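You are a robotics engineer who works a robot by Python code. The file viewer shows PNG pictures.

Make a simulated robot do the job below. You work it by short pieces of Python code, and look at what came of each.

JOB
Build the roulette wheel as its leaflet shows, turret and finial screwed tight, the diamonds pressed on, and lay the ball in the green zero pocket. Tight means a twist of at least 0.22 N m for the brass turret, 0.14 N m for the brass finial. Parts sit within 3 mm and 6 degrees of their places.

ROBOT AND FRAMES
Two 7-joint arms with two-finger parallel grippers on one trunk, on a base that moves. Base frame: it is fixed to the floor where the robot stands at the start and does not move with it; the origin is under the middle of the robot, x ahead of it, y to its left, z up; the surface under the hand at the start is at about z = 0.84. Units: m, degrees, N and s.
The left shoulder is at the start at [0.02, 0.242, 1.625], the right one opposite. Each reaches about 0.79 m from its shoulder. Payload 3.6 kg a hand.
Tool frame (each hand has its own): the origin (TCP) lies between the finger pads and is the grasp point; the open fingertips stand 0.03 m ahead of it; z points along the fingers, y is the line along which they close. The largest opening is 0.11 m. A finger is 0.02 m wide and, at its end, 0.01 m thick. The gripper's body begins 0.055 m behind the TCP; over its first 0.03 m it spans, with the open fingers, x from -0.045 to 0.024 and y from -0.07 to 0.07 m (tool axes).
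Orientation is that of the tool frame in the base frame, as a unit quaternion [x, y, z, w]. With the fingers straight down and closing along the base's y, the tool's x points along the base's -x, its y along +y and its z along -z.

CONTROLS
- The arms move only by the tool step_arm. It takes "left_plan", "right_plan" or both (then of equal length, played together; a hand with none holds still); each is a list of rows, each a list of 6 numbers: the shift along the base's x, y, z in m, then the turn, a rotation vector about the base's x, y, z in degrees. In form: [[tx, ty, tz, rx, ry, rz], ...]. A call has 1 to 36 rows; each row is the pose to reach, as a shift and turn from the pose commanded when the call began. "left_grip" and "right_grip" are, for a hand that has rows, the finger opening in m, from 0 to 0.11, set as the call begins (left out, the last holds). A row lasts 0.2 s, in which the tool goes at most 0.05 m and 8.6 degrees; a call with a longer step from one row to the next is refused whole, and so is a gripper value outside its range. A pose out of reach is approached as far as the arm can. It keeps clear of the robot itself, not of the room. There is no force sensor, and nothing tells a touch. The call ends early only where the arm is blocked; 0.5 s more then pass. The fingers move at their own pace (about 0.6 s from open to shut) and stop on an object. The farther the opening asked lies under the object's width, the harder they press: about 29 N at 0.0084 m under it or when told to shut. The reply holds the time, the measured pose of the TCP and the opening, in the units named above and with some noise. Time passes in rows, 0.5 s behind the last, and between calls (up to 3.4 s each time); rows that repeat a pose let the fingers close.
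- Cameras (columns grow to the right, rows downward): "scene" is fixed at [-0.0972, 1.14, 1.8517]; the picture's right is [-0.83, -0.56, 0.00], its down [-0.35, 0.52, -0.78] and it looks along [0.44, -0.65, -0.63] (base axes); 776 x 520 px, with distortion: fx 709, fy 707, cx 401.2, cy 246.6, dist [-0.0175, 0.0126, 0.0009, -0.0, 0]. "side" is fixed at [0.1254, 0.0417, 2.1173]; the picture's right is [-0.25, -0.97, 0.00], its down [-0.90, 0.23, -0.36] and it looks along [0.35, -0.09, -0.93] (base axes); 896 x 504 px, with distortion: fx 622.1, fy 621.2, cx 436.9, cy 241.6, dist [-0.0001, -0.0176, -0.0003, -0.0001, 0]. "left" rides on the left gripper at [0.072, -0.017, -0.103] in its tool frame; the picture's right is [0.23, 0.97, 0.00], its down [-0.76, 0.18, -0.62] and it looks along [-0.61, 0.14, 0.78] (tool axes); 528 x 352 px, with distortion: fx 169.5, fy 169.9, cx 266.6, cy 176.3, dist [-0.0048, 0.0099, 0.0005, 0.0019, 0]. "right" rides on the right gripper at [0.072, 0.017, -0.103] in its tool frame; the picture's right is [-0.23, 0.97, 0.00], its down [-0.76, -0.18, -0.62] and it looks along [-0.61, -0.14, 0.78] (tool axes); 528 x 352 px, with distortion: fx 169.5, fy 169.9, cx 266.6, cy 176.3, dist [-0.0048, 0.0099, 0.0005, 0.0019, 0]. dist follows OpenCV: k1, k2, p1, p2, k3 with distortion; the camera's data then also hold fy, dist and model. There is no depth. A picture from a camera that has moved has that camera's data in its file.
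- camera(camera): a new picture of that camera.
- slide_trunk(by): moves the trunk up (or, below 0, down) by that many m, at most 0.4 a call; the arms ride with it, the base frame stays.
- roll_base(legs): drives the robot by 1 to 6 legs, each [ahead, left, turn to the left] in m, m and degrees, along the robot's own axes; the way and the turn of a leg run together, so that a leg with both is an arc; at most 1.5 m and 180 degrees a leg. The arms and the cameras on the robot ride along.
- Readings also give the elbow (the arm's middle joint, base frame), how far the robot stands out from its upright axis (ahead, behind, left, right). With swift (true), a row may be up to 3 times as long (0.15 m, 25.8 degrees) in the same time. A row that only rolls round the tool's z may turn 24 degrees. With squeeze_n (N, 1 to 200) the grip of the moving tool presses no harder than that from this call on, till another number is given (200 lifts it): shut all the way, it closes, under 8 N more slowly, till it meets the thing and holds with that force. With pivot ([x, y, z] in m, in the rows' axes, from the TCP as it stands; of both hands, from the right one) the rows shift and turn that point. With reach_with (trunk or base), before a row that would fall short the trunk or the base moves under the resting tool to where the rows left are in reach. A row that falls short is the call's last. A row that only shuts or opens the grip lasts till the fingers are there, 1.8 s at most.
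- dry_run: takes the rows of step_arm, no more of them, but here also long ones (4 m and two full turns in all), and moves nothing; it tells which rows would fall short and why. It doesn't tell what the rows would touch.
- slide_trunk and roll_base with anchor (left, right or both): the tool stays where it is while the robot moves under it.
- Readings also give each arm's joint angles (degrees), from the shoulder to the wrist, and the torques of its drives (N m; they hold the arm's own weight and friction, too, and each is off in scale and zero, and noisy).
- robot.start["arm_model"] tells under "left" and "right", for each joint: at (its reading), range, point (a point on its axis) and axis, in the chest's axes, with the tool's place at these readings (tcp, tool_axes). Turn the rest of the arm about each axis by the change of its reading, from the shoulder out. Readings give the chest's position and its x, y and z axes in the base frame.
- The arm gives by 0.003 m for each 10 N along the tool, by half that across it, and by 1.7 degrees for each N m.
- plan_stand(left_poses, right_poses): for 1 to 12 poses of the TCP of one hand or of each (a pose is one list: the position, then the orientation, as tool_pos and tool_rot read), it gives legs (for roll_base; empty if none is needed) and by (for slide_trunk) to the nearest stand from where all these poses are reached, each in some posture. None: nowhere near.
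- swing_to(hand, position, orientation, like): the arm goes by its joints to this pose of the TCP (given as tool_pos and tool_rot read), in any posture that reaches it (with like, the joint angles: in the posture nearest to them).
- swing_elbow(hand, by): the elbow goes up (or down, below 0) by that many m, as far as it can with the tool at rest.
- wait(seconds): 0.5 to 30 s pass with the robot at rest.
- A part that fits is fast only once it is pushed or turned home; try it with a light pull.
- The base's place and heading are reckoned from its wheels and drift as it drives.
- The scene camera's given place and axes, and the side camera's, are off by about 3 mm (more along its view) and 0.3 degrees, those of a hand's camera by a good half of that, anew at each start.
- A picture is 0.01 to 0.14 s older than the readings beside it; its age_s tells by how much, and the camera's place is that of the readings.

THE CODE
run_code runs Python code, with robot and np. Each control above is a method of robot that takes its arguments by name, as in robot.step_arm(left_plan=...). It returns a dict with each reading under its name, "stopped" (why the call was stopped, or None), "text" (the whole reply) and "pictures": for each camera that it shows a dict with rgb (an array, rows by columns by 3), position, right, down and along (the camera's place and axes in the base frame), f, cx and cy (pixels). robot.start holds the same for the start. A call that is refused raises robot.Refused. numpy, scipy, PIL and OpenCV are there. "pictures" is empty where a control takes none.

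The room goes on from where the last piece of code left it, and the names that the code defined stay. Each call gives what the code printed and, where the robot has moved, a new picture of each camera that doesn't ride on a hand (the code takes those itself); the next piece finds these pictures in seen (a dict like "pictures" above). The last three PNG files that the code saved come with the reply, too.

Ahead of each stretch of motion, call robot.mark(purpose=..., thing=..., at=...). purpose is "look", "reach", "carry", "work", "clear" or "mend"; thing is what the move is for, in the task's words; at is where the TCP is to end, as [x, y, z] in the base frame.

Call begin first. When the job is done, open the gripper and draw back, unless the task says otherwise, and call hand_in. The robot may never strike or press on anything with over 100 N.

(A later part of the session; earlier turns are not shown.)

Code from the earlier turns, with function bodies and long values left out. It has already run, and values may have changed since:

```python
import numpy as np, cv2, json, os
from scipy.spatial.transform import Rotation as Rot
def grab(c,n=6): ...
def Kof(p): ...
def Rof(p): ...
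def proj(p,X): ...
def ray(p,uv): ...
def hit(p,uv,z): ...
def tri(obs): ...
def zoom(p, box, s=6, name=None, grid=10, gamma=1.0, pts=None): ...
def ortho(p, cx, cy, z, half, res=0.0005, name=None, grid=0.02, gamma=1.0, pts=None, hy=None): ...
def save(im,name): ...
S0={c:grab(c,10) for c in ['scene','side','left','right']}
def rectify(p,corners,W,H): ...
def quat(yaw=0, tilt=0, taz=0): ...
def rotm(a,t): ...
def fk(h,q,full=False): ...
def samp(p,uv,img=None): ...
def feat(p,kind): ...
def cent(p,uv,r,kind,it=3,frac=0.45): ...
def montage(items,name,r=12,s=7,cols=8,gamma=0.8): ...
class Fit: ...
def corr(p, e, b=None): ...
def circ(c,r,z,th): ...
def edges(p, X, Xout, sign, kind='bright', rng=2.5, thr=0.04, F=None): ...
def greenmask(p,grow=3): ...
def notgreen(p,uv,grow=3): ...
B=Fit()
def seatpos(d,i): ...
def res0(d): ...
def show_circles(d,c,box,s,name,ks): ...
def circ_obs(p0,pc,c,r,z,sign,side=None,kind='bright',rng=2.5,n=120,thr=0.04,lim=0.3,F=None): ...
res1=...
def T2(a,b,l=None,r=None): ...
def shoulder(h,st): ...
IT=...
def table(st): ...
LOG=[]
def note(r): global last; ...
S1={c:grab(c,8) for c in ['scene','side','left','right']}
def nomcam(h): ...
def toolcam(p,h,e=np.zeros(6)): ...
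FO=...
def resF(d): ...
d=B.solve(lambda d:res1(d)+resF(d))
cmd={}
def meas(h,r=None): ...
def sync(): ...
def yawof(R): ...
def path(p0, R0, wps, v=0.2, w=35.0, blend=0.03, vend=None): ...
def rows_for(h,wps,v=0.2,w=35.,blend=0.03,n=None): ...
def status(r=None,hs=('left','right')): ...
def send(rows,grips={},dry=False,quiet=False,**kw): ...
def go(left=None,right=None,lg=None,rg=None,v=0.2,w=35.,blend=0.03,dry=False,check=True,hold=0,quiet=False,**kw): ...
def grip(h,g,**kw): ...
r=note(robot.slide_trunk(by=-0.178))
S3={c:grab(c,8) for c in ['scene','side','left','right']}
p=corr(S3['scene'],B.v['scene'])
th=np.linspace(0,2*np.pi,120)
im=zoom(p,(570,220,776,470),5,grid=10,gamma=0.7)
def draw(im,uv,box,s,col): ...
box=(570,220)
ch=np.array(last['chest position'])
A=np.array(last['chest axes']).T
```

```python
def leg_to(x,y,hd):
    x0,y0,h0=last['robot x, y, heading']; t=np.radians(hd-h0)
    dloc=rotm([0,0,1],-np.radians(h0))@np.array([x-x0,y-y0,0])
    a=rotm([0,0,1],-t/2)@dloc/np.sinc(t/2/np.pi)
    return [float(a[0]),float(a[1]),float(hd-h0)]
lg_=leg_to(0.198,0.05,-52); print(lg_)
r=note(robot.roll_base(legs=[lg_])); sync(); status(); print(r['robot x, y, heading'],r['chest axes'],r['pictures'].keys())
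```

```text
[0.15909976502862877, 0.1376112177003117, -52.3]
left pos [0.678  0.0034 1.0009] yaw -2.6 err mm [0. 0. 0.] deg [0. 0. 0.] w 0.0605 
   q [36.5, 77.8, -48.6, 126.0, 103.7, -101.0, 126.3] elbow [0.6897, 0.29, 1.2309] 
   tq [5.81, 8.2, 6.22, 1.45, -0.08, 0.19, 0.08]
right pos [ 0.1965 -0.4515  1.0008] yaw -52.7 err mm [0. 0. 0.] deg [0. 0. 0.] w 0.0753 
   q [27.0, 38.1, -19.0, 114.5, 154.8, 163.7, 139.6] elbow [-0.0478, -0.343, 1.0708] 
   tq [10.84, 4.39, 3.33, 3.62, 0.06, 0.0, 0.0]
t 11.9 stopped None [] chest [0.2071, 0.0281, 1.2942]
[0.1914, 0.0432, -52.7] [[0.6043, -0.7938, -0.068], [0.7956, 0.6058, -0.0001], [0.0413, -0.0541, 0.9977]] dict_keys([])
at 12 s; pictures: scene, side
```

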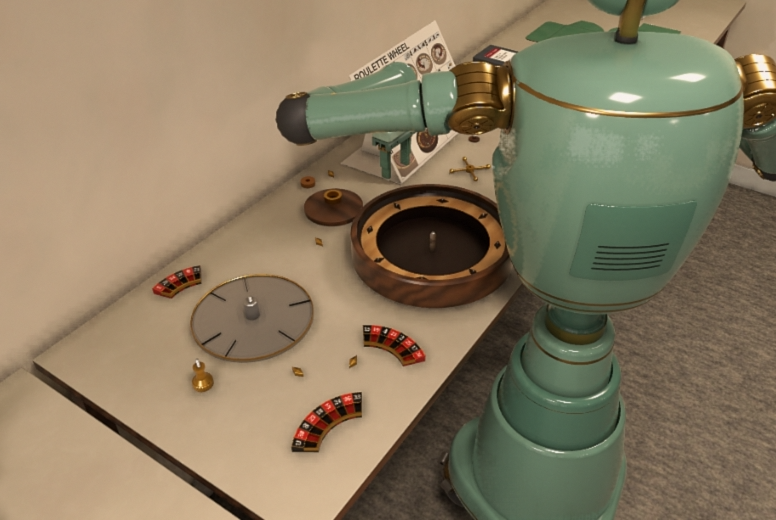

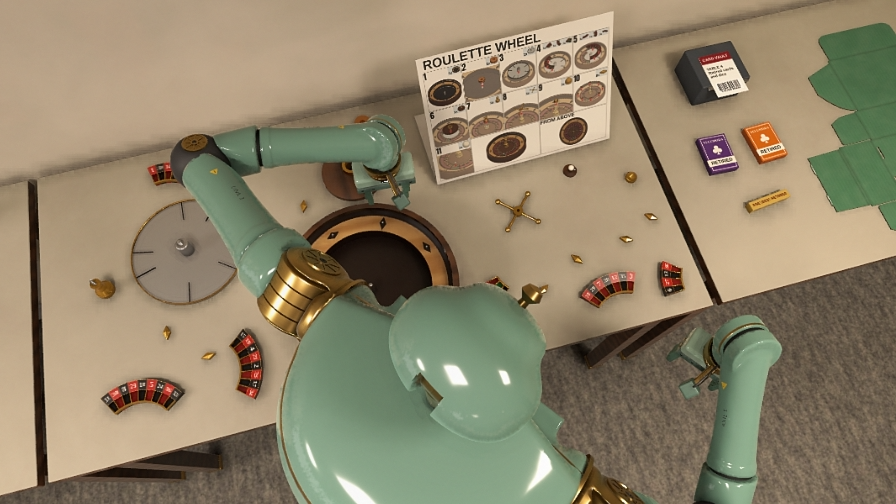

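```python
S4={c:grab(c,8) for c in ['scene','side','left','right']}
def pic(h,n=8):
    p=grab(h,n); p['tool']=meas(h); p['cmd']=cmd[h]; p['w']=last[h+'_gripper_width']; p['t']=last['t']; PICS.append(p); return p
PICS=[]
def full(p,name,s=2.6,pts=None,gamma=0.8): return zoom(p,(0,0,528,270),s,name,grid=20,pts=pts,gamma=gamma)
pc=corr(S4['left'],B.v['left']); d=B.v
th=np.linspace(0,2*np.pi,120,endpoint=False)
full(S4['left'],'a.png',pts=np.vstack([proj(pc,circ(d['bc'],*d['c_in'],th)),proj(pc,np.array([seatpos(d,i) for i in range(8)]))]))
# the side view now shows the right-hand parts
zoom(S4['side'],(555,155,700,320),8,'b.png',grid=10,gamma=0.8)
```

```text
at 12 s; pictures: a.png, b.png
```

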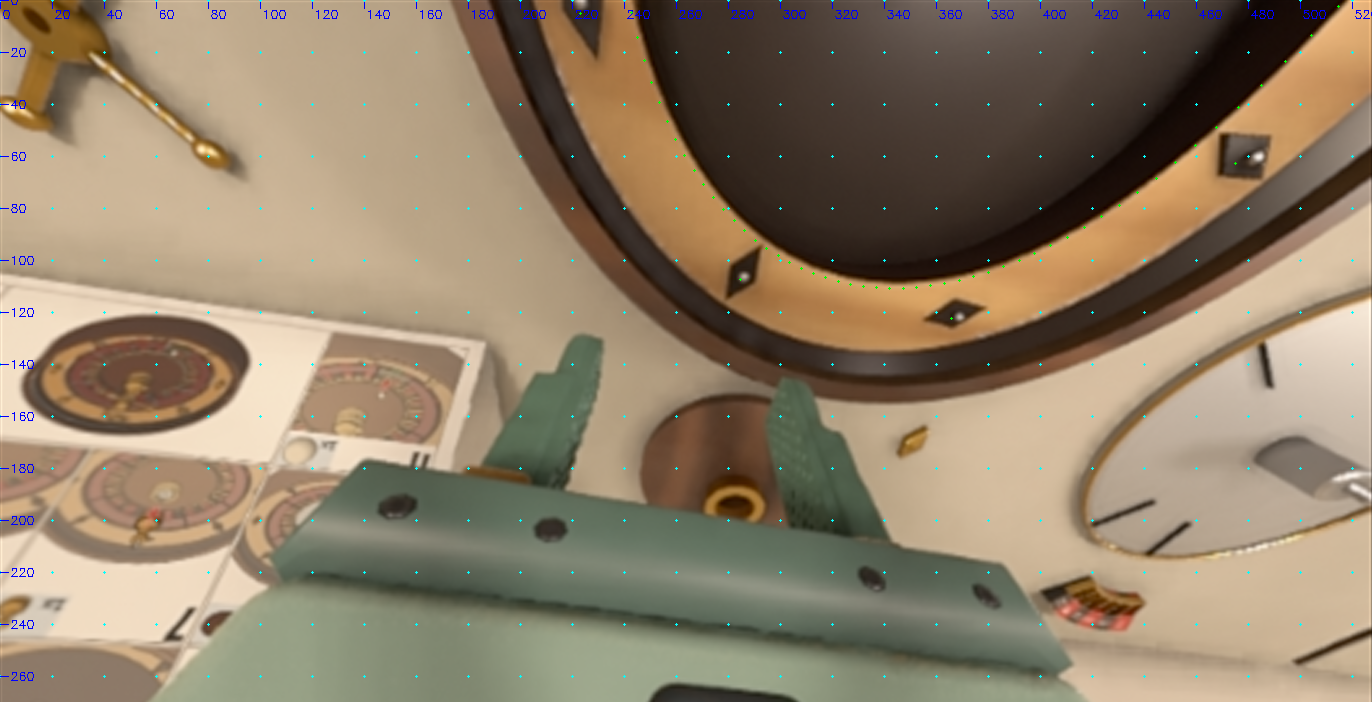

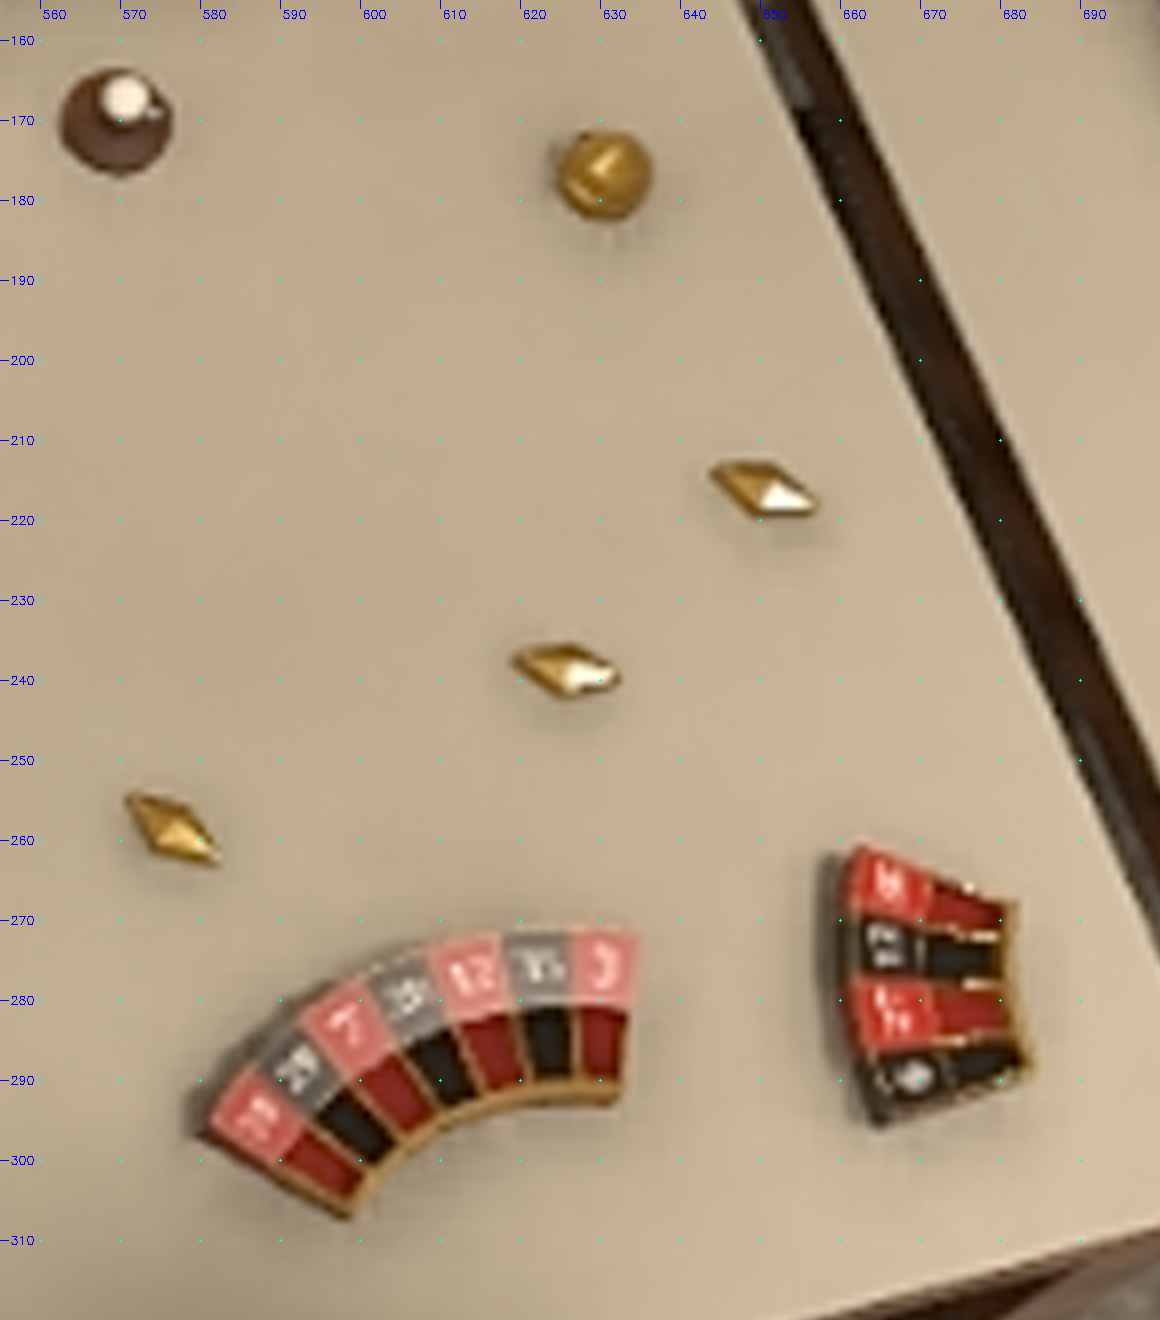

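```python
def stand_fit(p,h,pts,b0=None,use_circ=True,show=True):
    # pts: list of (X world, uv); returns stand error b
    F=Fit(); F.add('b',np.zeros(4) if b0 is None else b0,[0.008,0.008,0.001,0.01]); d=B.v
    for it in range(3):
        pc=corr(p,d[h],F.v['b']); E=[]
        if use_circ:
            for k,sg,side in [('c_in',1,None)]:
                E.append((k,)+circ_obs(p,pc,d['bc'],*d[k],sg,side,rng=4 if it==0 else 1.5,n=180))
        def res(v):
            pc=corr(p,d[h],v['b'])
            return [(proj(pc,X)-uv)/0.4 for X,uv in pts]+[((proj(pc,circ(d['bc'],*d[k],t))-uv)*N).sum(1)/0.6 for k,t,uv,N in E]
        F.solve(res)
    if show: print('b',F.v['b'].round(4),F.sd['b'].round(4),'rms %.2f'%F.rms,[np.round(r*.4,1).tolist() for r in res(F.v)[:len(pts)]])
    return F.v['b']
d=B.v
bT=stand_fit(S4['left'],'left',[(seatpos(d,0),(285.7,104.7)),(seatpos(d,1),(367.3,120.5)),(seatpos(d,2),(478.7,59.7)),(d['d2'],(351,169.7))])
def w2r(X,b):  # world -> robot's reckoned frame
    c=np.array([0.535,0.08,0]); return rotm([0,0,1],-b[3])@(np.array(X,float)-b[:3]-c)+c
def r2w(X,b):
    c=np.array([0.535,0.08,0]); return rotm([0,0,1],b[3])@(np.array(X,float)-c)+c+b[:3]
def tcp(tip,R): return np.array(tip,float)-0.03*R.as_matrix()[:,2]
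C0={c:corr(S0[c],d[c]) for c in S0}
Xw=T2((362,121.6),(307.3,179.8))[0]; print(Xw,w2r(Xw,bT))
Rw=quat(0,12,0); print(Rw.as_matrix().round(2))
g=w2r(Xw,bT); g[2]=0.8435
hov=tcp(g,Rw)-0.04*Rw.as_matrix()[:,2]
go(left=[(hov+[-0.035,0,0.06],Rw),(hov,Rw),(tcp(g,Rw),Rw)],dry=True)
go(left=[(hov+[-0.035,0,0.06],Rw),(hov,Rw)])
p=pic('left'); zoom(p,(200,90,340,210),9,'a.png',grid=10,gamma=0.8,pts=proj(corr(p,d['left'],bT),circ(Xw,0.0185,Xw[2],th)))
```

```text
b [ 0.0026 -0.0005 -0.0009  0.0003] [0.0001 0.0002 0.0003 0.0016] rms 0.26 [[-0.1, 0.5], [-0.0, 0.0], [-0.0, 0.1], [0.0, 0.4]]
[0.9455 0.0139 0.8511] [0.94288457 0.01424495 0.85196067]
[[-0.98  0.    0.21]
 [ 0.    1.    0.  ]
 [-0.21  0.   -0.98]]
dry: 10 every row is in reach
left pos [0.9297 0.0152 0.9115] yaw -0.0 err mm [ 1.4  1.  -0.5] deg [ 0.   -0.06  0.  ] w 0.0605 
   q [41.4, 59.2, -43.9, 65.7, 83.2, -84.5, 77.9] elbow [0.6903, 0.2135, 1.1693] 
   tq [9.45, 9.83, 5.77, 1.8, -0.24, 0.16, 0.16]
t 14.1 stopped None ["left joints allow a turn about the tool's z of: [250.0, -90.0]"] chest [0.2073, 0.0277, 1.2942]
at 14 s; pictures: scene, side, a.png
```

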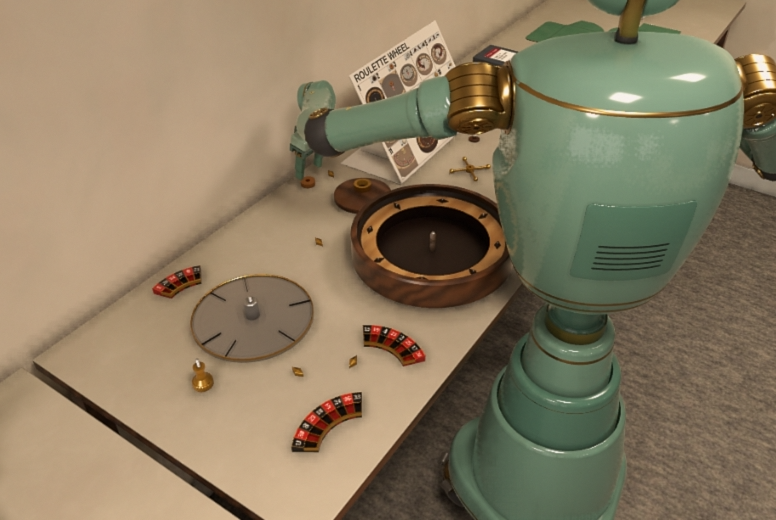

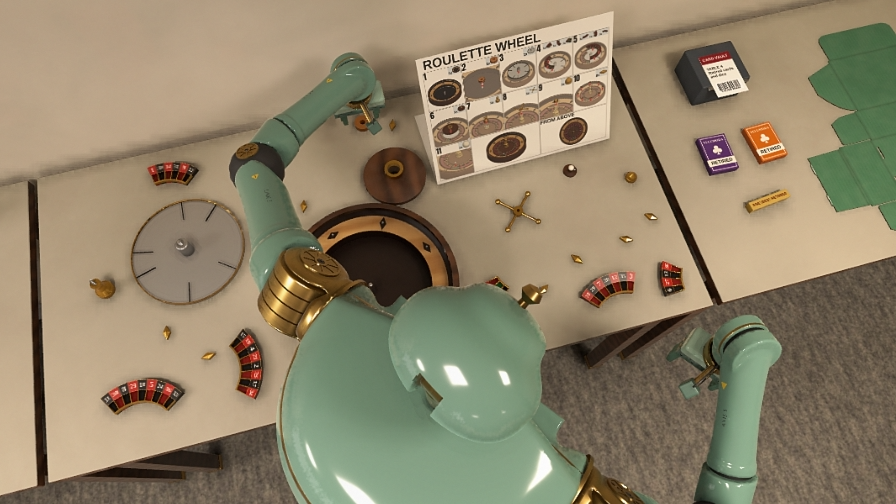

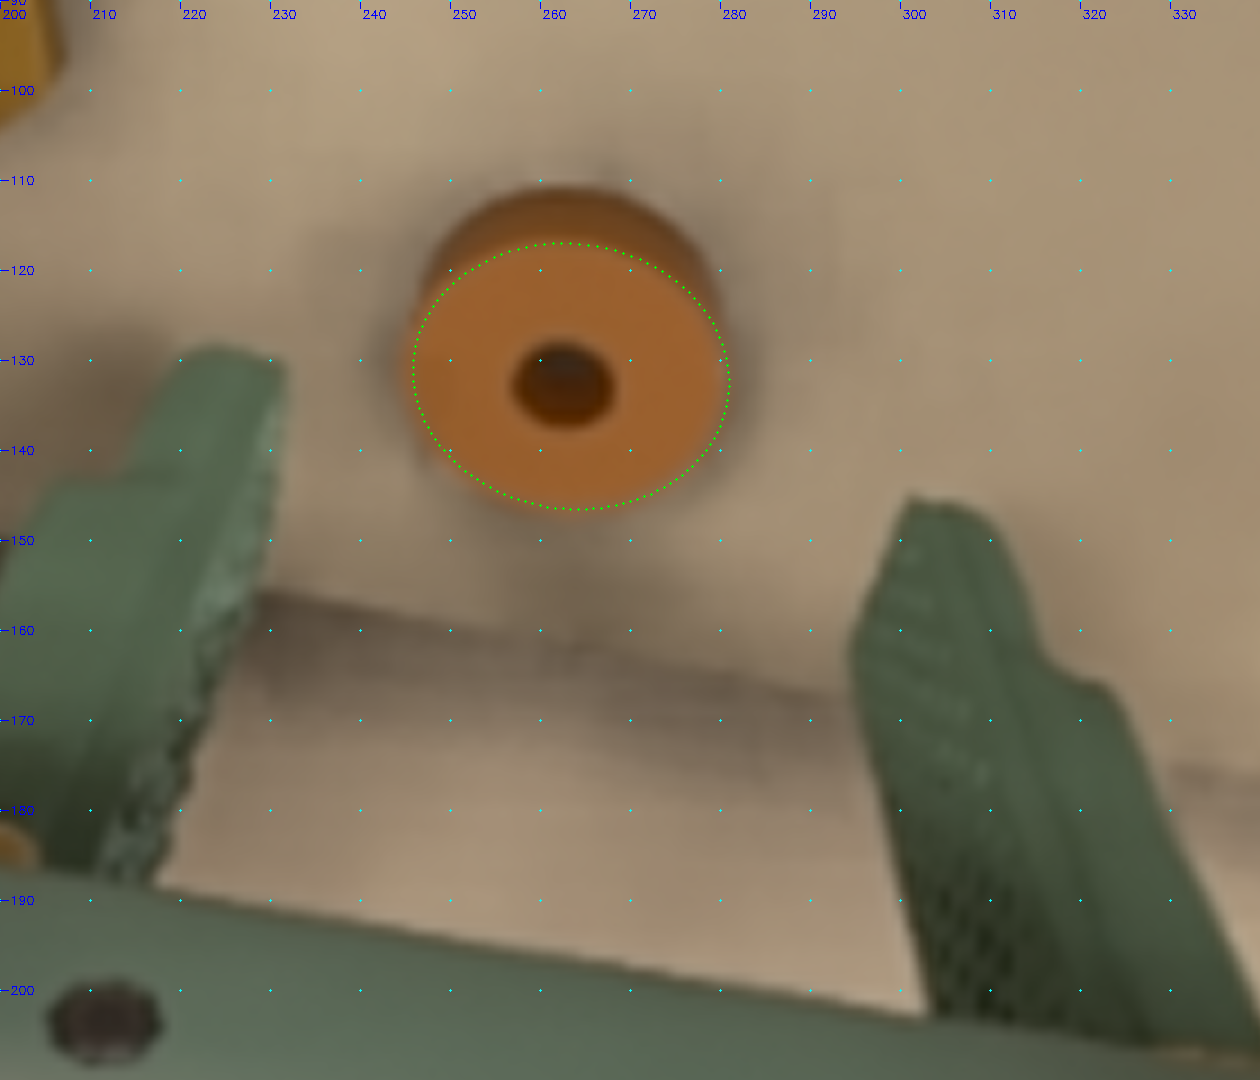

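```python
S5={c:grab(c,8) for c in ['scene','side']}
df=np.abs(S5['side']['rgbf']-S4['side']['rgbf']).mean(-1); df2=np.abs(S5['scene']['rgbf']-S4['scene']['rgbf']).mean(-1)
o=np.zeros((1024,896),np.uint8); o[:504]=(df*5).clip(0,255); o[504:,:776]=(df2*5).clip(0,255); save(o,'a.png')
full(p,'b.png')
pw=p
def fit_circles(p,pc,c0,spec,free_z=False,show=True,it=3):
    # spec: name -> (r,z offset,sign,side,kind,r sigma); c0=(x,y,z)
    F=Fit(); F.add('c',c0,[0.01,0.01,0.003 if free_z else 1e-5])
    for k,s in spec.items(): F.add(k,[s[0],s[1]],[s[5],s[6] if len(s)>6 else 1e-5])
    for i in range(it):
        v=F.v; E=[(k,)+circ_obs(p,pc,v['c'],v[k][0],v['c'][2]+v[k][1],s[2],s[3],kind=s[4],rng=2.5 if i==0 else 1.5,n=72,thr=0.012,lim=-0.0 if s[3] else 0) for k,s in spec.items()]
        F.solve(lambda v:[((proj(pc,circ(v['c'],v[k][0],v['c'][2]+v[k][1],t))-uv)*N).sum(1)/0.4 for k,t,uv,N in E if len(t)])
    if show: print({k:(F.v[k].round(4).tolist()) for k in F.v},'sd',F.sd['c'].round(4),'rms %.2f'%F.rms,[len(e[1]) for e in E])
    return F.v
pc=corr(pw,B.v['left'])
v=fit_circles(pw,pc,[g[0],g[1],0.852],{'top':(0.0185,0,-1,'far','gold',0.001),'hole':(0.006,0,1,None,'bright',0.001),'bot':(0.0185,-0.012,1,'near','blue',0.001,0.001)})
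```

```text
{'c': [0.9431, 0.0135, 0.852], 'top': [0.0186, -0.0], 'hole': [0.006, 0.0], 'bot': [0.0187, -0.0118]} sd [0.0001 0.0001 0.    ] rms 0.30 [40, 72, 32]
at 14 s; pictures: a.png, b.png
```

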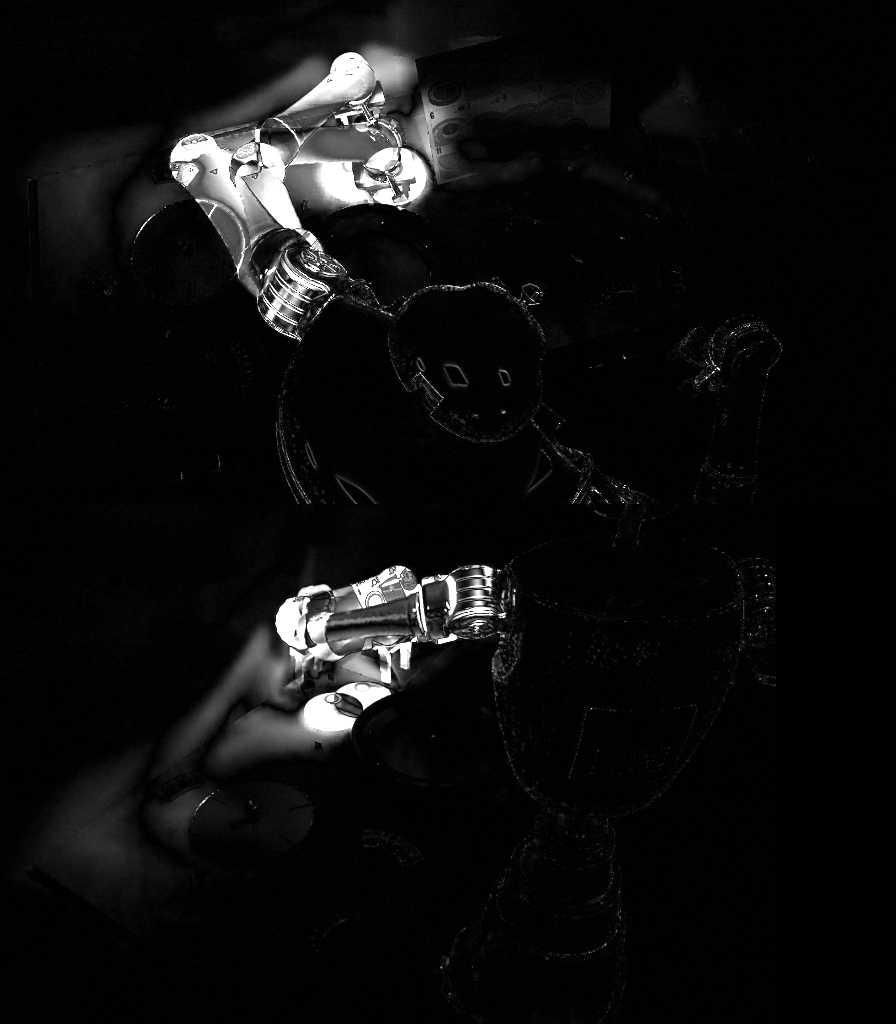

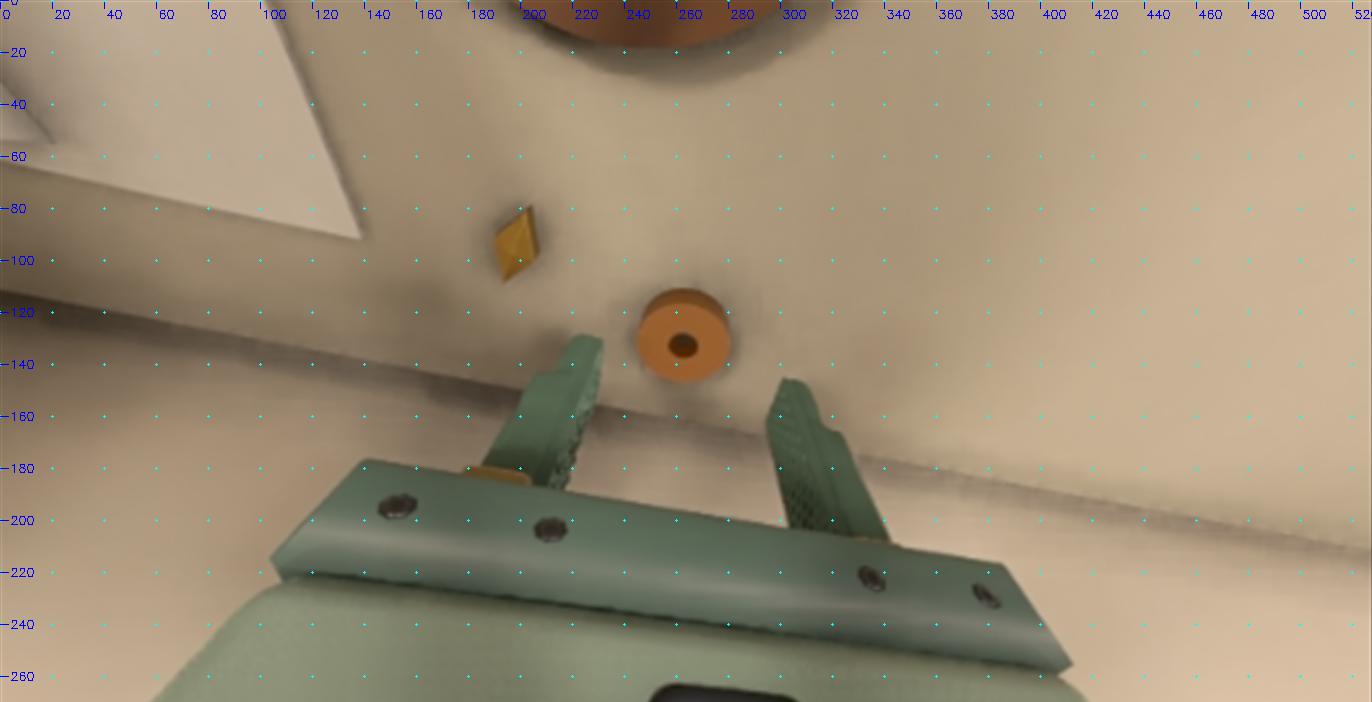

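```python
def cam_at(p,pose=None,e=None):
    h=p['name']; pos,R=pose or p['cmd']; q=toolcam(p,h,B.v[h] if e is None else e); M=R.as_matrix()
    q['position']=pos+M@q['position']
    for k in ['right','down','along']: q[k]=M@q[k]
    return q
def toolfromcam(p):
    pos,Rn=nomcam(p['name']); M=Rof(p).T@Rn
    return p['position']-M@pos,Rot.from_matrix(M)
print((toolfromcam(pw)[0]-cmd['left'][0])*1000,np.degrees((toolfromcam(pw)[1]*cmd['left'][1].inv()).as_rotvec()))
WS={'top':(0.0186,0,-1,'far','gold',0.0005),'hole':(0.006,0,1,None,'bright',0.0005),'bot':(0.0186,-0.012,1,'near','blue',0.0005,0.0003)}
v=fit_circles(pw,cam_at(pw),[0.943,0.0135,0.852],WS)
g=np.array([v['c'][0]+0.0006,v['c'][1],0.8442])
robot.mark(purpose='reach',thing='bearing washer',at=list(tcp(g,Rw)))
go(left=[(tcp(g,Rw),Rw)],v=0.08,lg=0.052)
pa=pic('left',6)
grip('left',0.0,squeeze_n=15)
pb=pic('left',8)
save(np.hstack([zoom(q,(215,100,315,200),7,grid=10,gamma=0.8) for q in (pa,pb)]),'a.png')
```

```text
[0.89069127 1.7971221  0.04429795] [ 0.0116128  -0.05653421  0.01540285]
{'c': [0.9421, 0.0117, 0.852], 'top': [0.0186, -0.0], 'hole': [0.006, -0.0], 'bot': [0.0187, -0.0119]} sd [0.0001 0.0001 0.    ] rms 0.31 [40, 72, 32]
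left pos [0.9374 0.0119 0.8735] yaw -0.1 err mm [ 0.9  0.2 -0. ] deg [ 0.01 -0.06 -0.11] w 0.0521 
   q [42.0, 53.5, -44.3, 55.5, 79.2, -78.5, 71.3] elbow [0.6859, 0.1928, 1.1481] 
   tq [10.09, 9.61, 5.12, 1.91, -0.22, 0.19, 0.2]
t 15.3 stopped None ["left joints allow a turn about the tool's z of: [240.0, -100.0]"] chest [0.2073, 0.0276, 1.2942]
left pos [0.9369 0.0124 0.8737] yaw -0.1 err mm [0.4 0.7 0.2] deg [ 0.13 -0.06 -0.1 ] w 0.0363 
   q [42.1, 53.4, -44.2, 55.2, 79.2, -78.7, 71.1] elbow [0.6878, 0.1926, 1.1482] 
   tq [10.54, 8.43, 4.84, 1.35, -0.02, 0.03, 0.1]
t 16.5 stopped None ["left joints allow a turn about the tool's z of: [240.0, -100.0]"] chest [0.2069, 0.0277, 1.2942]
at 17 s; pictures: scene, side, a.png
```

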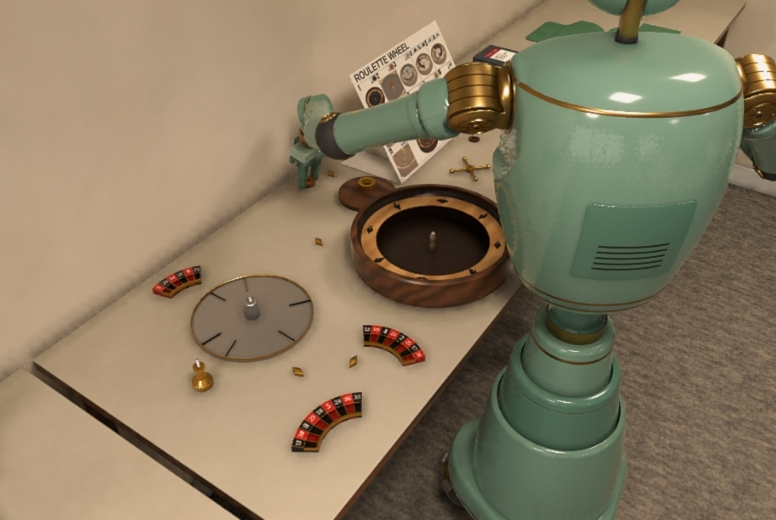

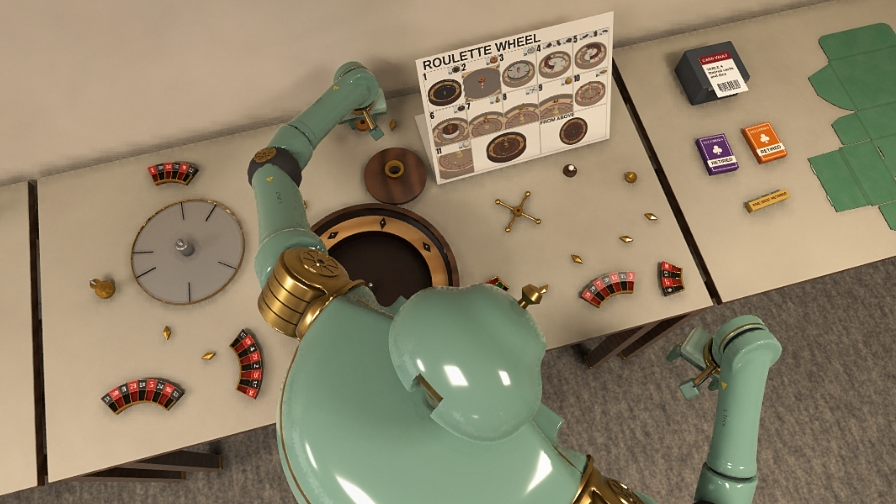

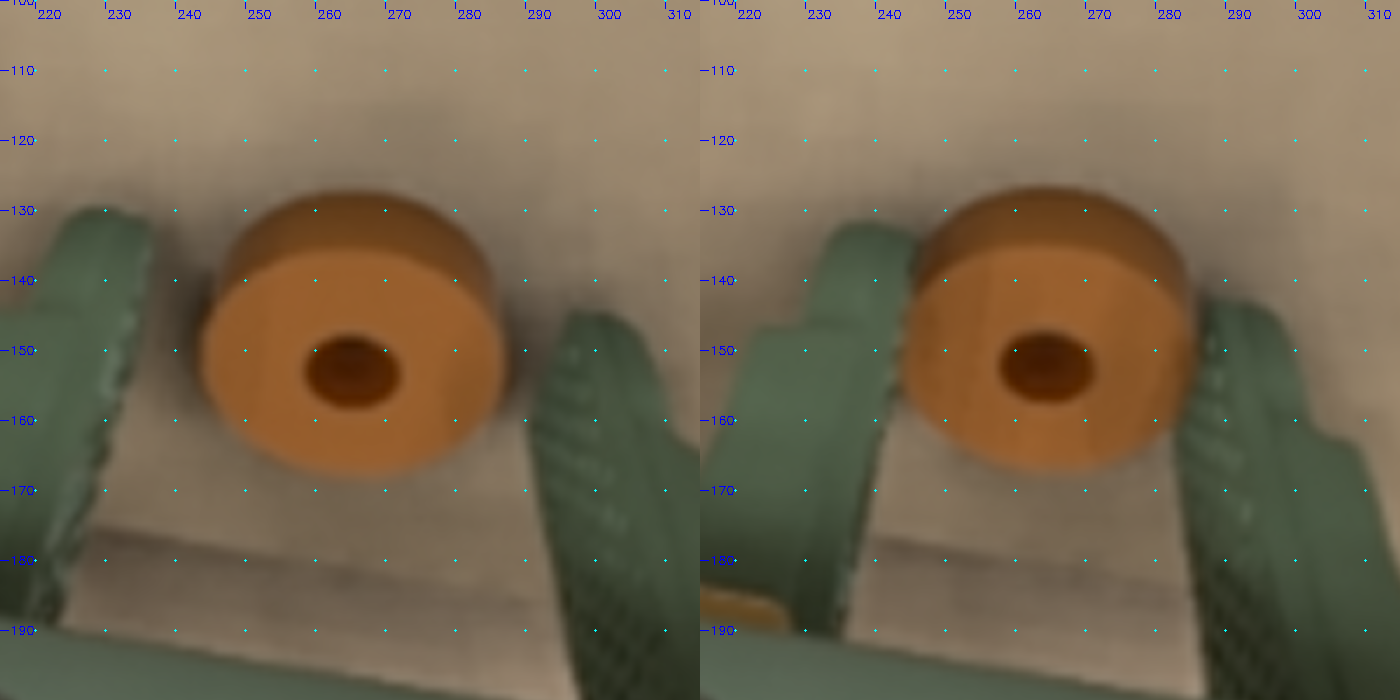

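```python
def intool(X,pose): return pose[1].inv().apply(np.array(X)-pose[0])
va=fit_circles(pa,cam_at(pa),[0.942,0.0117,0.852],WS)
vb=fit_circles(pb,cam_at(pb),[0.942,0.0117,0.852],{k:WS[k] for k in ['hole','bot','top']})
wash_t=intool(vb['c'],pb['cmd']); print(wash_t)
robot.mark(purpose='carry',thing='bearing washer',at=[0.525,0.079,0.885])
# where the hand should be at this stand so that the base's turn brings it over the bowl
M1=(0.165,0.10,-3.0)
x0,y0,h0=last['robot x, y, heading']
def carry_pose(Xn,st):
    loc=rotm([0,0,1],-np.radians(st[2]))@(np.array(Xn)-[st[0],st[1],0])
    x0,y0,h0=last['robot x, y, heading']
    return rotm([0,0,1],np.radians(h0))@loc+[x0,y0,0]
print(carry_pose([0.525,0.079,0.99],M1),carry_pose([0.525,0.25,0.99],M1))
def shoulder(h,st):
    x,y,hd=st[:3]; s=1 if h=='left' else -1
    return np.array([x,y,1.293])+rotm([0,0,1],np.radians(hd))@np.array([0.0435,0.2417*s,0])
IT['cone']=(0.795,-0.03,0.895)
table(M1+(0,))
```

```text
{'c': [0.9426, 0.0122, 0.852], 'top': [0.0194, -0.0], 'hole': [0.0061, 0.0], 'bot': [0.0184, -0.0121]} sd [0.0001 0.     0.    ] rms 0.82 [41, 72, 32]
{'c': [0.9422, 0.0114, 0.852], 'hole': [0.006, 0.0], 'bot': [0.0183, -0.0121], 'top': [0.0185, 0.0]} sd [0.0001 0.0001 0.    ] rms 0.34 [72, 27, 25]
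[-0.00109525 -0.00023107  0.02225855]
[ 0.40802829 -0.24494318  0.99      ] [ 0.53844457 -0.13434213  0.99      ]
(0.165, 0.1, -3.0, 0) bowl gap 0.187
  left {'rotor': 0.563, 'turret': 0.585, 'd2': 0.614, 'd3': 0.443, 'd4': 0.364, 'B': 0.321, 'D': 0.394, 'A': 0.613, 'spindle': 0.436}
  right {'cone': 0.644, 'B': 0.6, 'A': 0.357, 'C': 0.507, 'F': 0.418, 'cross': 0.512, 'finial': 0.65, 'ball': 0.62, 'd8': 0.591, 'spindle': 0.434}
at 17 s; pictures: none, as the robot has not moved
```

```python
p0=cmd['left'][0]
go(left=[(p0+[-0.008,0,0.06],None),([0.86,0.02,0.98],None),([0.655,0.04,0.985],None)])
pw2=pic('left',6)
lg_=leg_to(*M1); print(lg_)
r=note(robot.roll_base(legs=[lg_],anchor='left')); print(r['text']); oldcmd=dict(cmd); sync()
```

```text
left pos [0.6548 0.042  0.9864] yaw 0.0 err mm [-0.2  2.   1.4] deg [ 0.11 -0.06  0.01] w 0.0363 
   q [25.9, 83.2, -49.6, 139.1, 83.1, -98.1, 140.8] elbow [0.6806, 0.3139, 1.247] 
   tq [5.31, 7.85, 5.38, 1.73, -0.2, -0.12, 0.08]
t 19.1 stopped None ["left joints allow a turn about the tool's z of: [310.0, -30.0]"] chest [0.2071, 0.0277, 1.2942]
[-0.05138424558705918, 0.03915073214091056, 49.7]
t: 26.7
left_tool_pos: [0.6549, 0.0444, 0.985]
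left_tool_rot: [-0.004, 0.994, 0.001, 0.105]
left_gripper_width: 0.0363
left_joint angles: [59.6, -1.3, -64.9, 75.7, 79.3, -120.5, 106.9]
left_joint torques: [13.93, -4.34, 5.32, 3.67, -0.19, -0.01, 0.14]
left_elbow: [0.4853, 0.2997, 1.127]
right_tool_pos: [0.5506, -0.2146, 1.0016]
right_tool_rot: [0.023, 1.0, -0.001, 0.0]
right_gripper_width: 0.0753
right_joint angles: [27.0, 38.1, -19.0, 114.5, 154.8, 163.7, 139.6]
right_joint torques: [10.44, 3.94, 3.64, 3.56, 0.13, 0.05, -0.03]
right_elbow: [0.3144, -0.3279, 1.0729]
trunk travel left (down, up): [-0.408, 0.355]
robot x, y, heading: [0.1662, 0.1062, -3.0]
stands out: [0.525, 0.297, 0.303, 0.504]
chest position: [0.1909, 0.102, 1.2927]
chest axes: [[0.9965, -0.0475, -0.0688], [0.0476, 0.9989, 0.0003], [0.0687, -0.0036, 0.9976]]
at 27 s; pictures: scene, side
```

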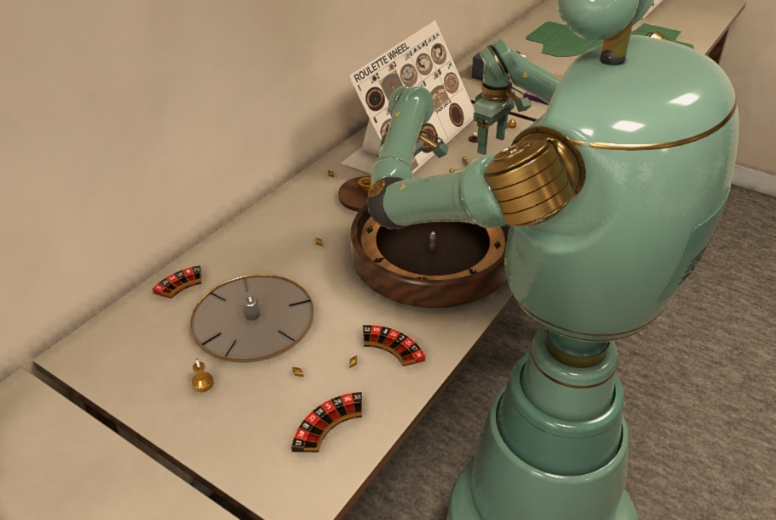

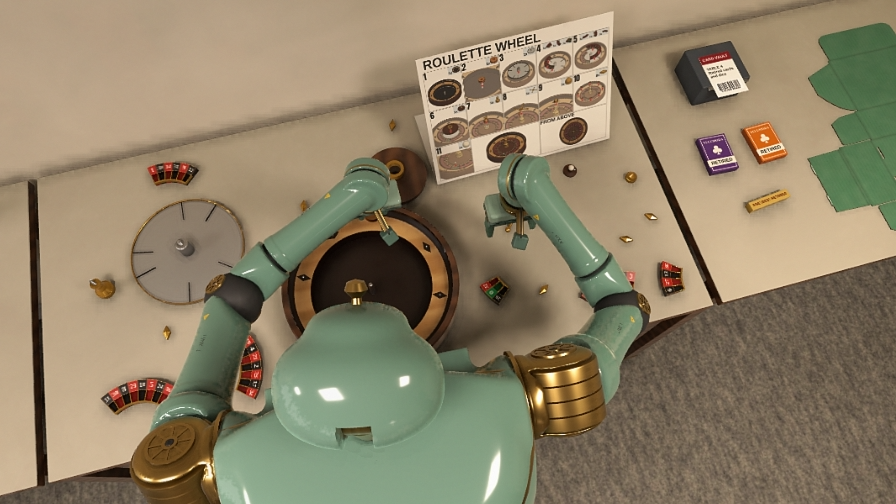

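```python
pl=pic('left'); pr=pic('right')
print((toolfromcam(pl)[0]-cmd['left'][0])*1000,(toolfromcam(pr)[0]-cmd['right'][0])*1000)
d=B.v
def bowlpts(pc,d=None):
    d=d or B.v
    return np.vstack([proj(pc,circ(d['bc'],*d['c_in'],th)),proj(pc,np.array([seatpos(d,i) for i in range(8)]))])
full(pl,'a.png',pts=bowlpts(corr(pl,d['left'])))
full(pr,'b.png',pts=bowlpts(corr(pr,d['right'])))
```

```text
[-0.47294878 -2.20121827  0.57818058] [-0.99062621  0.56968649 -1.71127514]
Traceback (most recent call last):
  File "code30", line 8, in <module>
    full(pl,'a.png',pts=bowlpts(corr(pl,d['left'])))
    ~~~~^^^^^^^^^^^^^^^^^^^^^^^^^^^^^^^^^^^^^^^^^^^^
  File "code24", line 6, in full
    def full(p,name,s=2.6,pts=None,gamma=0.8): return zoom(p,(0,0,528,270),s,name,grid=20,pts=pts,gamma=gamma)
                                                      ~~~~^^^^^^^^^^^^^^^^^^^^^^^^^^^^^^^^^^^^^^^^^^^^^^^^^^^^
  File "code2", line 56, in zoom
    cv2.circle(im,(int(round((q[0]-u0)*s)),int(round((q[1]-v0)*s))),1,(0,255,0),-1)
    ~~~~~~~~~~^^^^^^^^^^^^^^^^^^^^^^^^^^^^^^^^^^^^^^^^^^^^^^^^^^^^^^^^^^^^^^^^^^^^^
cv2.error: OpenCV(4.12.0) :-1: error: (-5:Bad argument) in function 'circle'
> Overload resolution failed:
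>  - Can't parse 'center'. Sequence item with index 1 has a wrong type
>  - Can't parse 'center'. Sequence item with index 1 has a wrong type
at 27 s; pictures: none, as the robot has not moved
```

```python
def vis(pc,X,m=3):
    X=np.asarray(X,float); Y=(X-pc['position'])@Rof(pc).T
    ok=Y[...,2]>0.01; z=np.where(ok,Y[...,2],1)
    ok&=(np.abs(Y[...,0]/z)<1.7)&(np.abs(Y[...,1]/z)<1.2)
    uv=proj(pc,X); H,Wd=pc['rgb'].shape[:2]
    return ok&(uv[...,0]>m)&(uv[...,0]<Wd-1-m)&(uv[...,1]>m)&(uv[...,1]<H-1-m)
def pv(pc,X):
    X=np.asarray(X,float).reshape(-1,3); return proj(pc,X[vis(pc,X)])
def bowlpts(pc,d=None):
    d=d or B.v
    return np.vstack([pv(pc,circ(d['bc'],*d['c_in'],th)),pv(pc,np.array([seatpos(d,i) for i in range(8)]))])
def bodymask(p,uv):
    # True where the gripper's body does not hide the picture
    if p['name']=='left': return uv[...,1]<174+(uv[...,0]-140)*0.16 + np.maximum(0,100-uv[...,0])*3+np.maximum(0,uv[...,0]-410)*3
    if p['name']=='right': return uv[...,1]<180+(395-uv[...,0])*0.155+np.maximum(0,uv[...,0]-450)*3+np.maximum(0,110-uv[...,0])*3
    return np.ones(uv.shape[:-1],bool)
def circ_obs(p0,pc,c,r,z,sign,side=None,kind='bright',rng=2.5,n=120,thr=0.04,lim=0.3,F=None):
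    th=np.linspace(0,2*np.pi,n,endpoint=False)
    X=circ(c,r,z,th); v0=vis(pc,X,5)
    uv=np.where(v0[:,None],proj(pc,X),10.); T=np.where(v0[:,None],proj(pc,circ(c,r,z,th+0.01))-uv,1.)
    N=np.c_[T[:,1],-T[:,0]]; N/=np.linalg.norm(N,axis=1)[:,None]+1e-12
    N*=np.where(((np.where(v0[:,None],proj(pc,circ(c,r+.001,z,th)),0)-uv)*N).sum(1)<0,-1,1)[:,None]
    uv,ok=snap(pc,uv,N,sign,kind,rng,thr,F); ok&=v0
    v=pc['position'][:2]-X[:,:2]; v/=np.linalg.norm(v,axis=1)[:,None]; f=np.cos(th)*v[:,0]+np.sin(th)*v[:,1]
    if side=='near': ok&=f>lim
    if side=='far': ok&=f<-lim
    ok&=notgreen(p0,uv)&bodymask(p0,uv)
    return th[ok],uv[ok],N[ok]
def snap(p,uv,N,sign,kind='bright',rng=2.5,thr=0.04,F=None):
    s=np.arange(-rng-.5,rng+.51,0.125); F=feat(p,kind) if F is None else F
    v=samp(p,uv[:,None]+s[None,:,None]*N[:,None],F); g=(v[:,8:]-v[:,:-8]); g=g*sign if sign else np.abs(g); ss=s[4:-4]
    i=g.argmax(1); ok=(g.max(1)>thr)&(i>0)&(i<len(ss)-1)
    return uv+ss[i][:,None]*N,ok
full(pl,'a.png',pts=bowlpts(corr(pl,d['left'])))
full(pr,'b.png',pts=bowlpts(corr(pr,d['right'])))
```

```text
at 27 s; pictures: a.png, b.png
```

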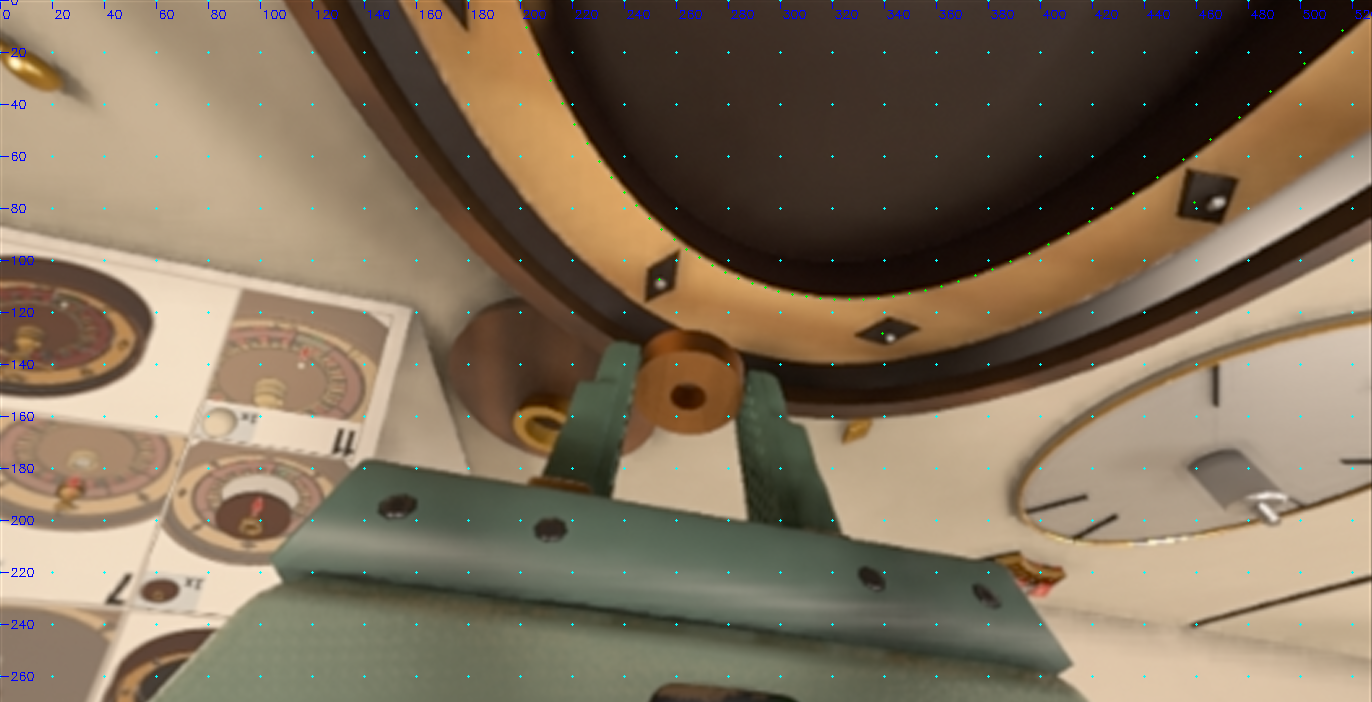

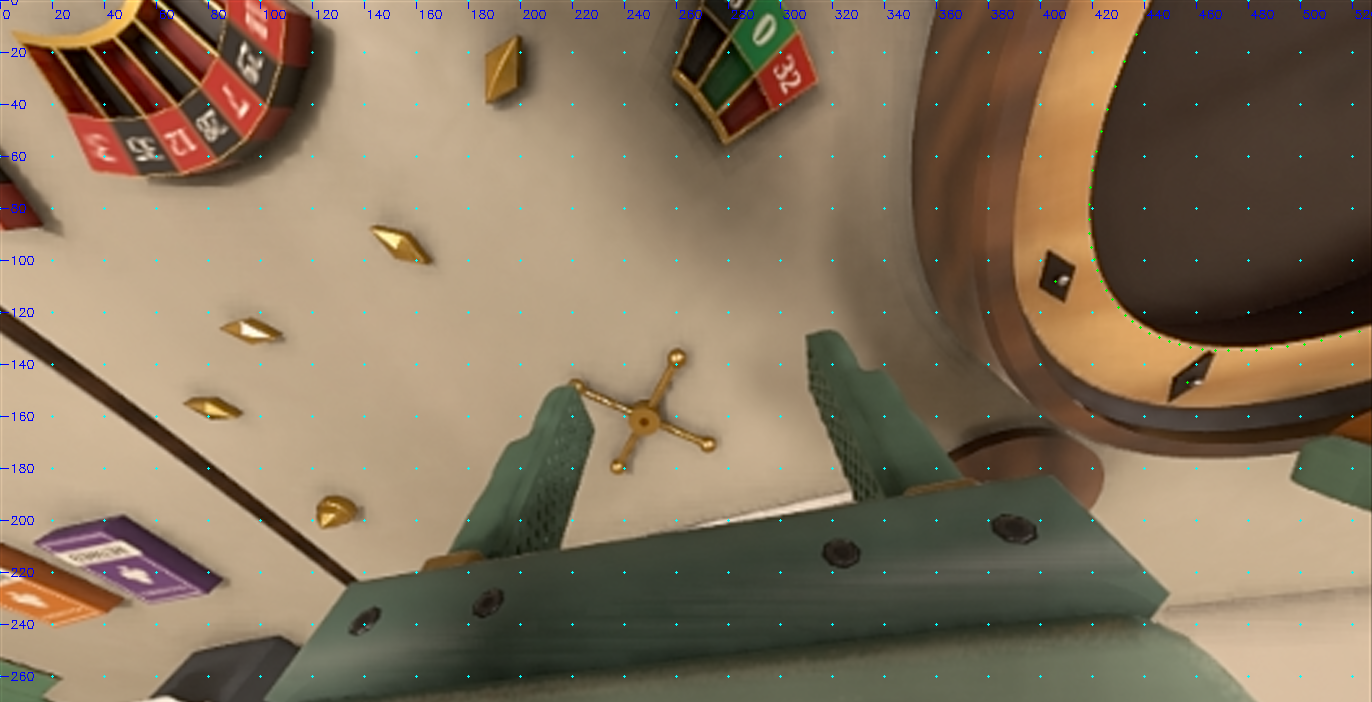

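```python
d=B.v
bM=stand_fit(pl,'left',[(seatpos(d,0),(254.5,106.3)),(seatpos(d,1),(341.3,127.8)),(seatpos(d,2),(464,75.2))])
bMr=stand_fit(pr,'right',[(seatpos(d,7),(406.3,105.8)),(seatpos(d,0),(458.2,144.8))])
sp=w2r([*d['bc'],0.952],bM)
go(left=[(sp-Rw.apply(wash_t),Rw)])
ph=pic('left',10)
full(ph,'a.png',pts=bowlpts(corr(ph,d['left'],bM)),gamma=0.6)
zoom(ph,(225,70,305,175),10,'b.png',gamma=0.55,pts=pv(corr(ph,d['left'],bM),[[*d['bc'],z] for z in np.arange(0.85,0.905,0.005)]))
```

```text
b [ 0.0019 -0.0005 -0.0018 -0.0031] [0.0002 0.0002 0.0003 0.0017] rms 0.38 [[-0.2, 0.8], [0.0, -0.2], [0.2, 0.7]]
b [ 0.0019  0.0001  0.     -0.0039] [0.0005 0.0006 0.0007 0.0037] rms 0.55 [[-0.4, 0.9], [-0.9, 1.0]]
left pos [0.5227 0.078  0.973 ] yaw -0.2 err mm [-1.1 -2.2 -2.3] deg [ 0.25 -0.17 -0.2 ] w 0.0363 
   q [52.9, 10.1, -75.4, 109.1, 90.4, -135.5, 137.5] elbow [0.4613, 0.3593, 1.0924] 
   tq [10.14, -3.63, 5.83, 3.42, -0.3, 0.01, 0.11]
t 28.2 stopped None ["left joints allow a turn about the tool's z of: [310.0, -30.0]"] chest [0.1906, 0.1022, 1.2927]
at 28 s; pictures: scene, side, a.png, b.png
```

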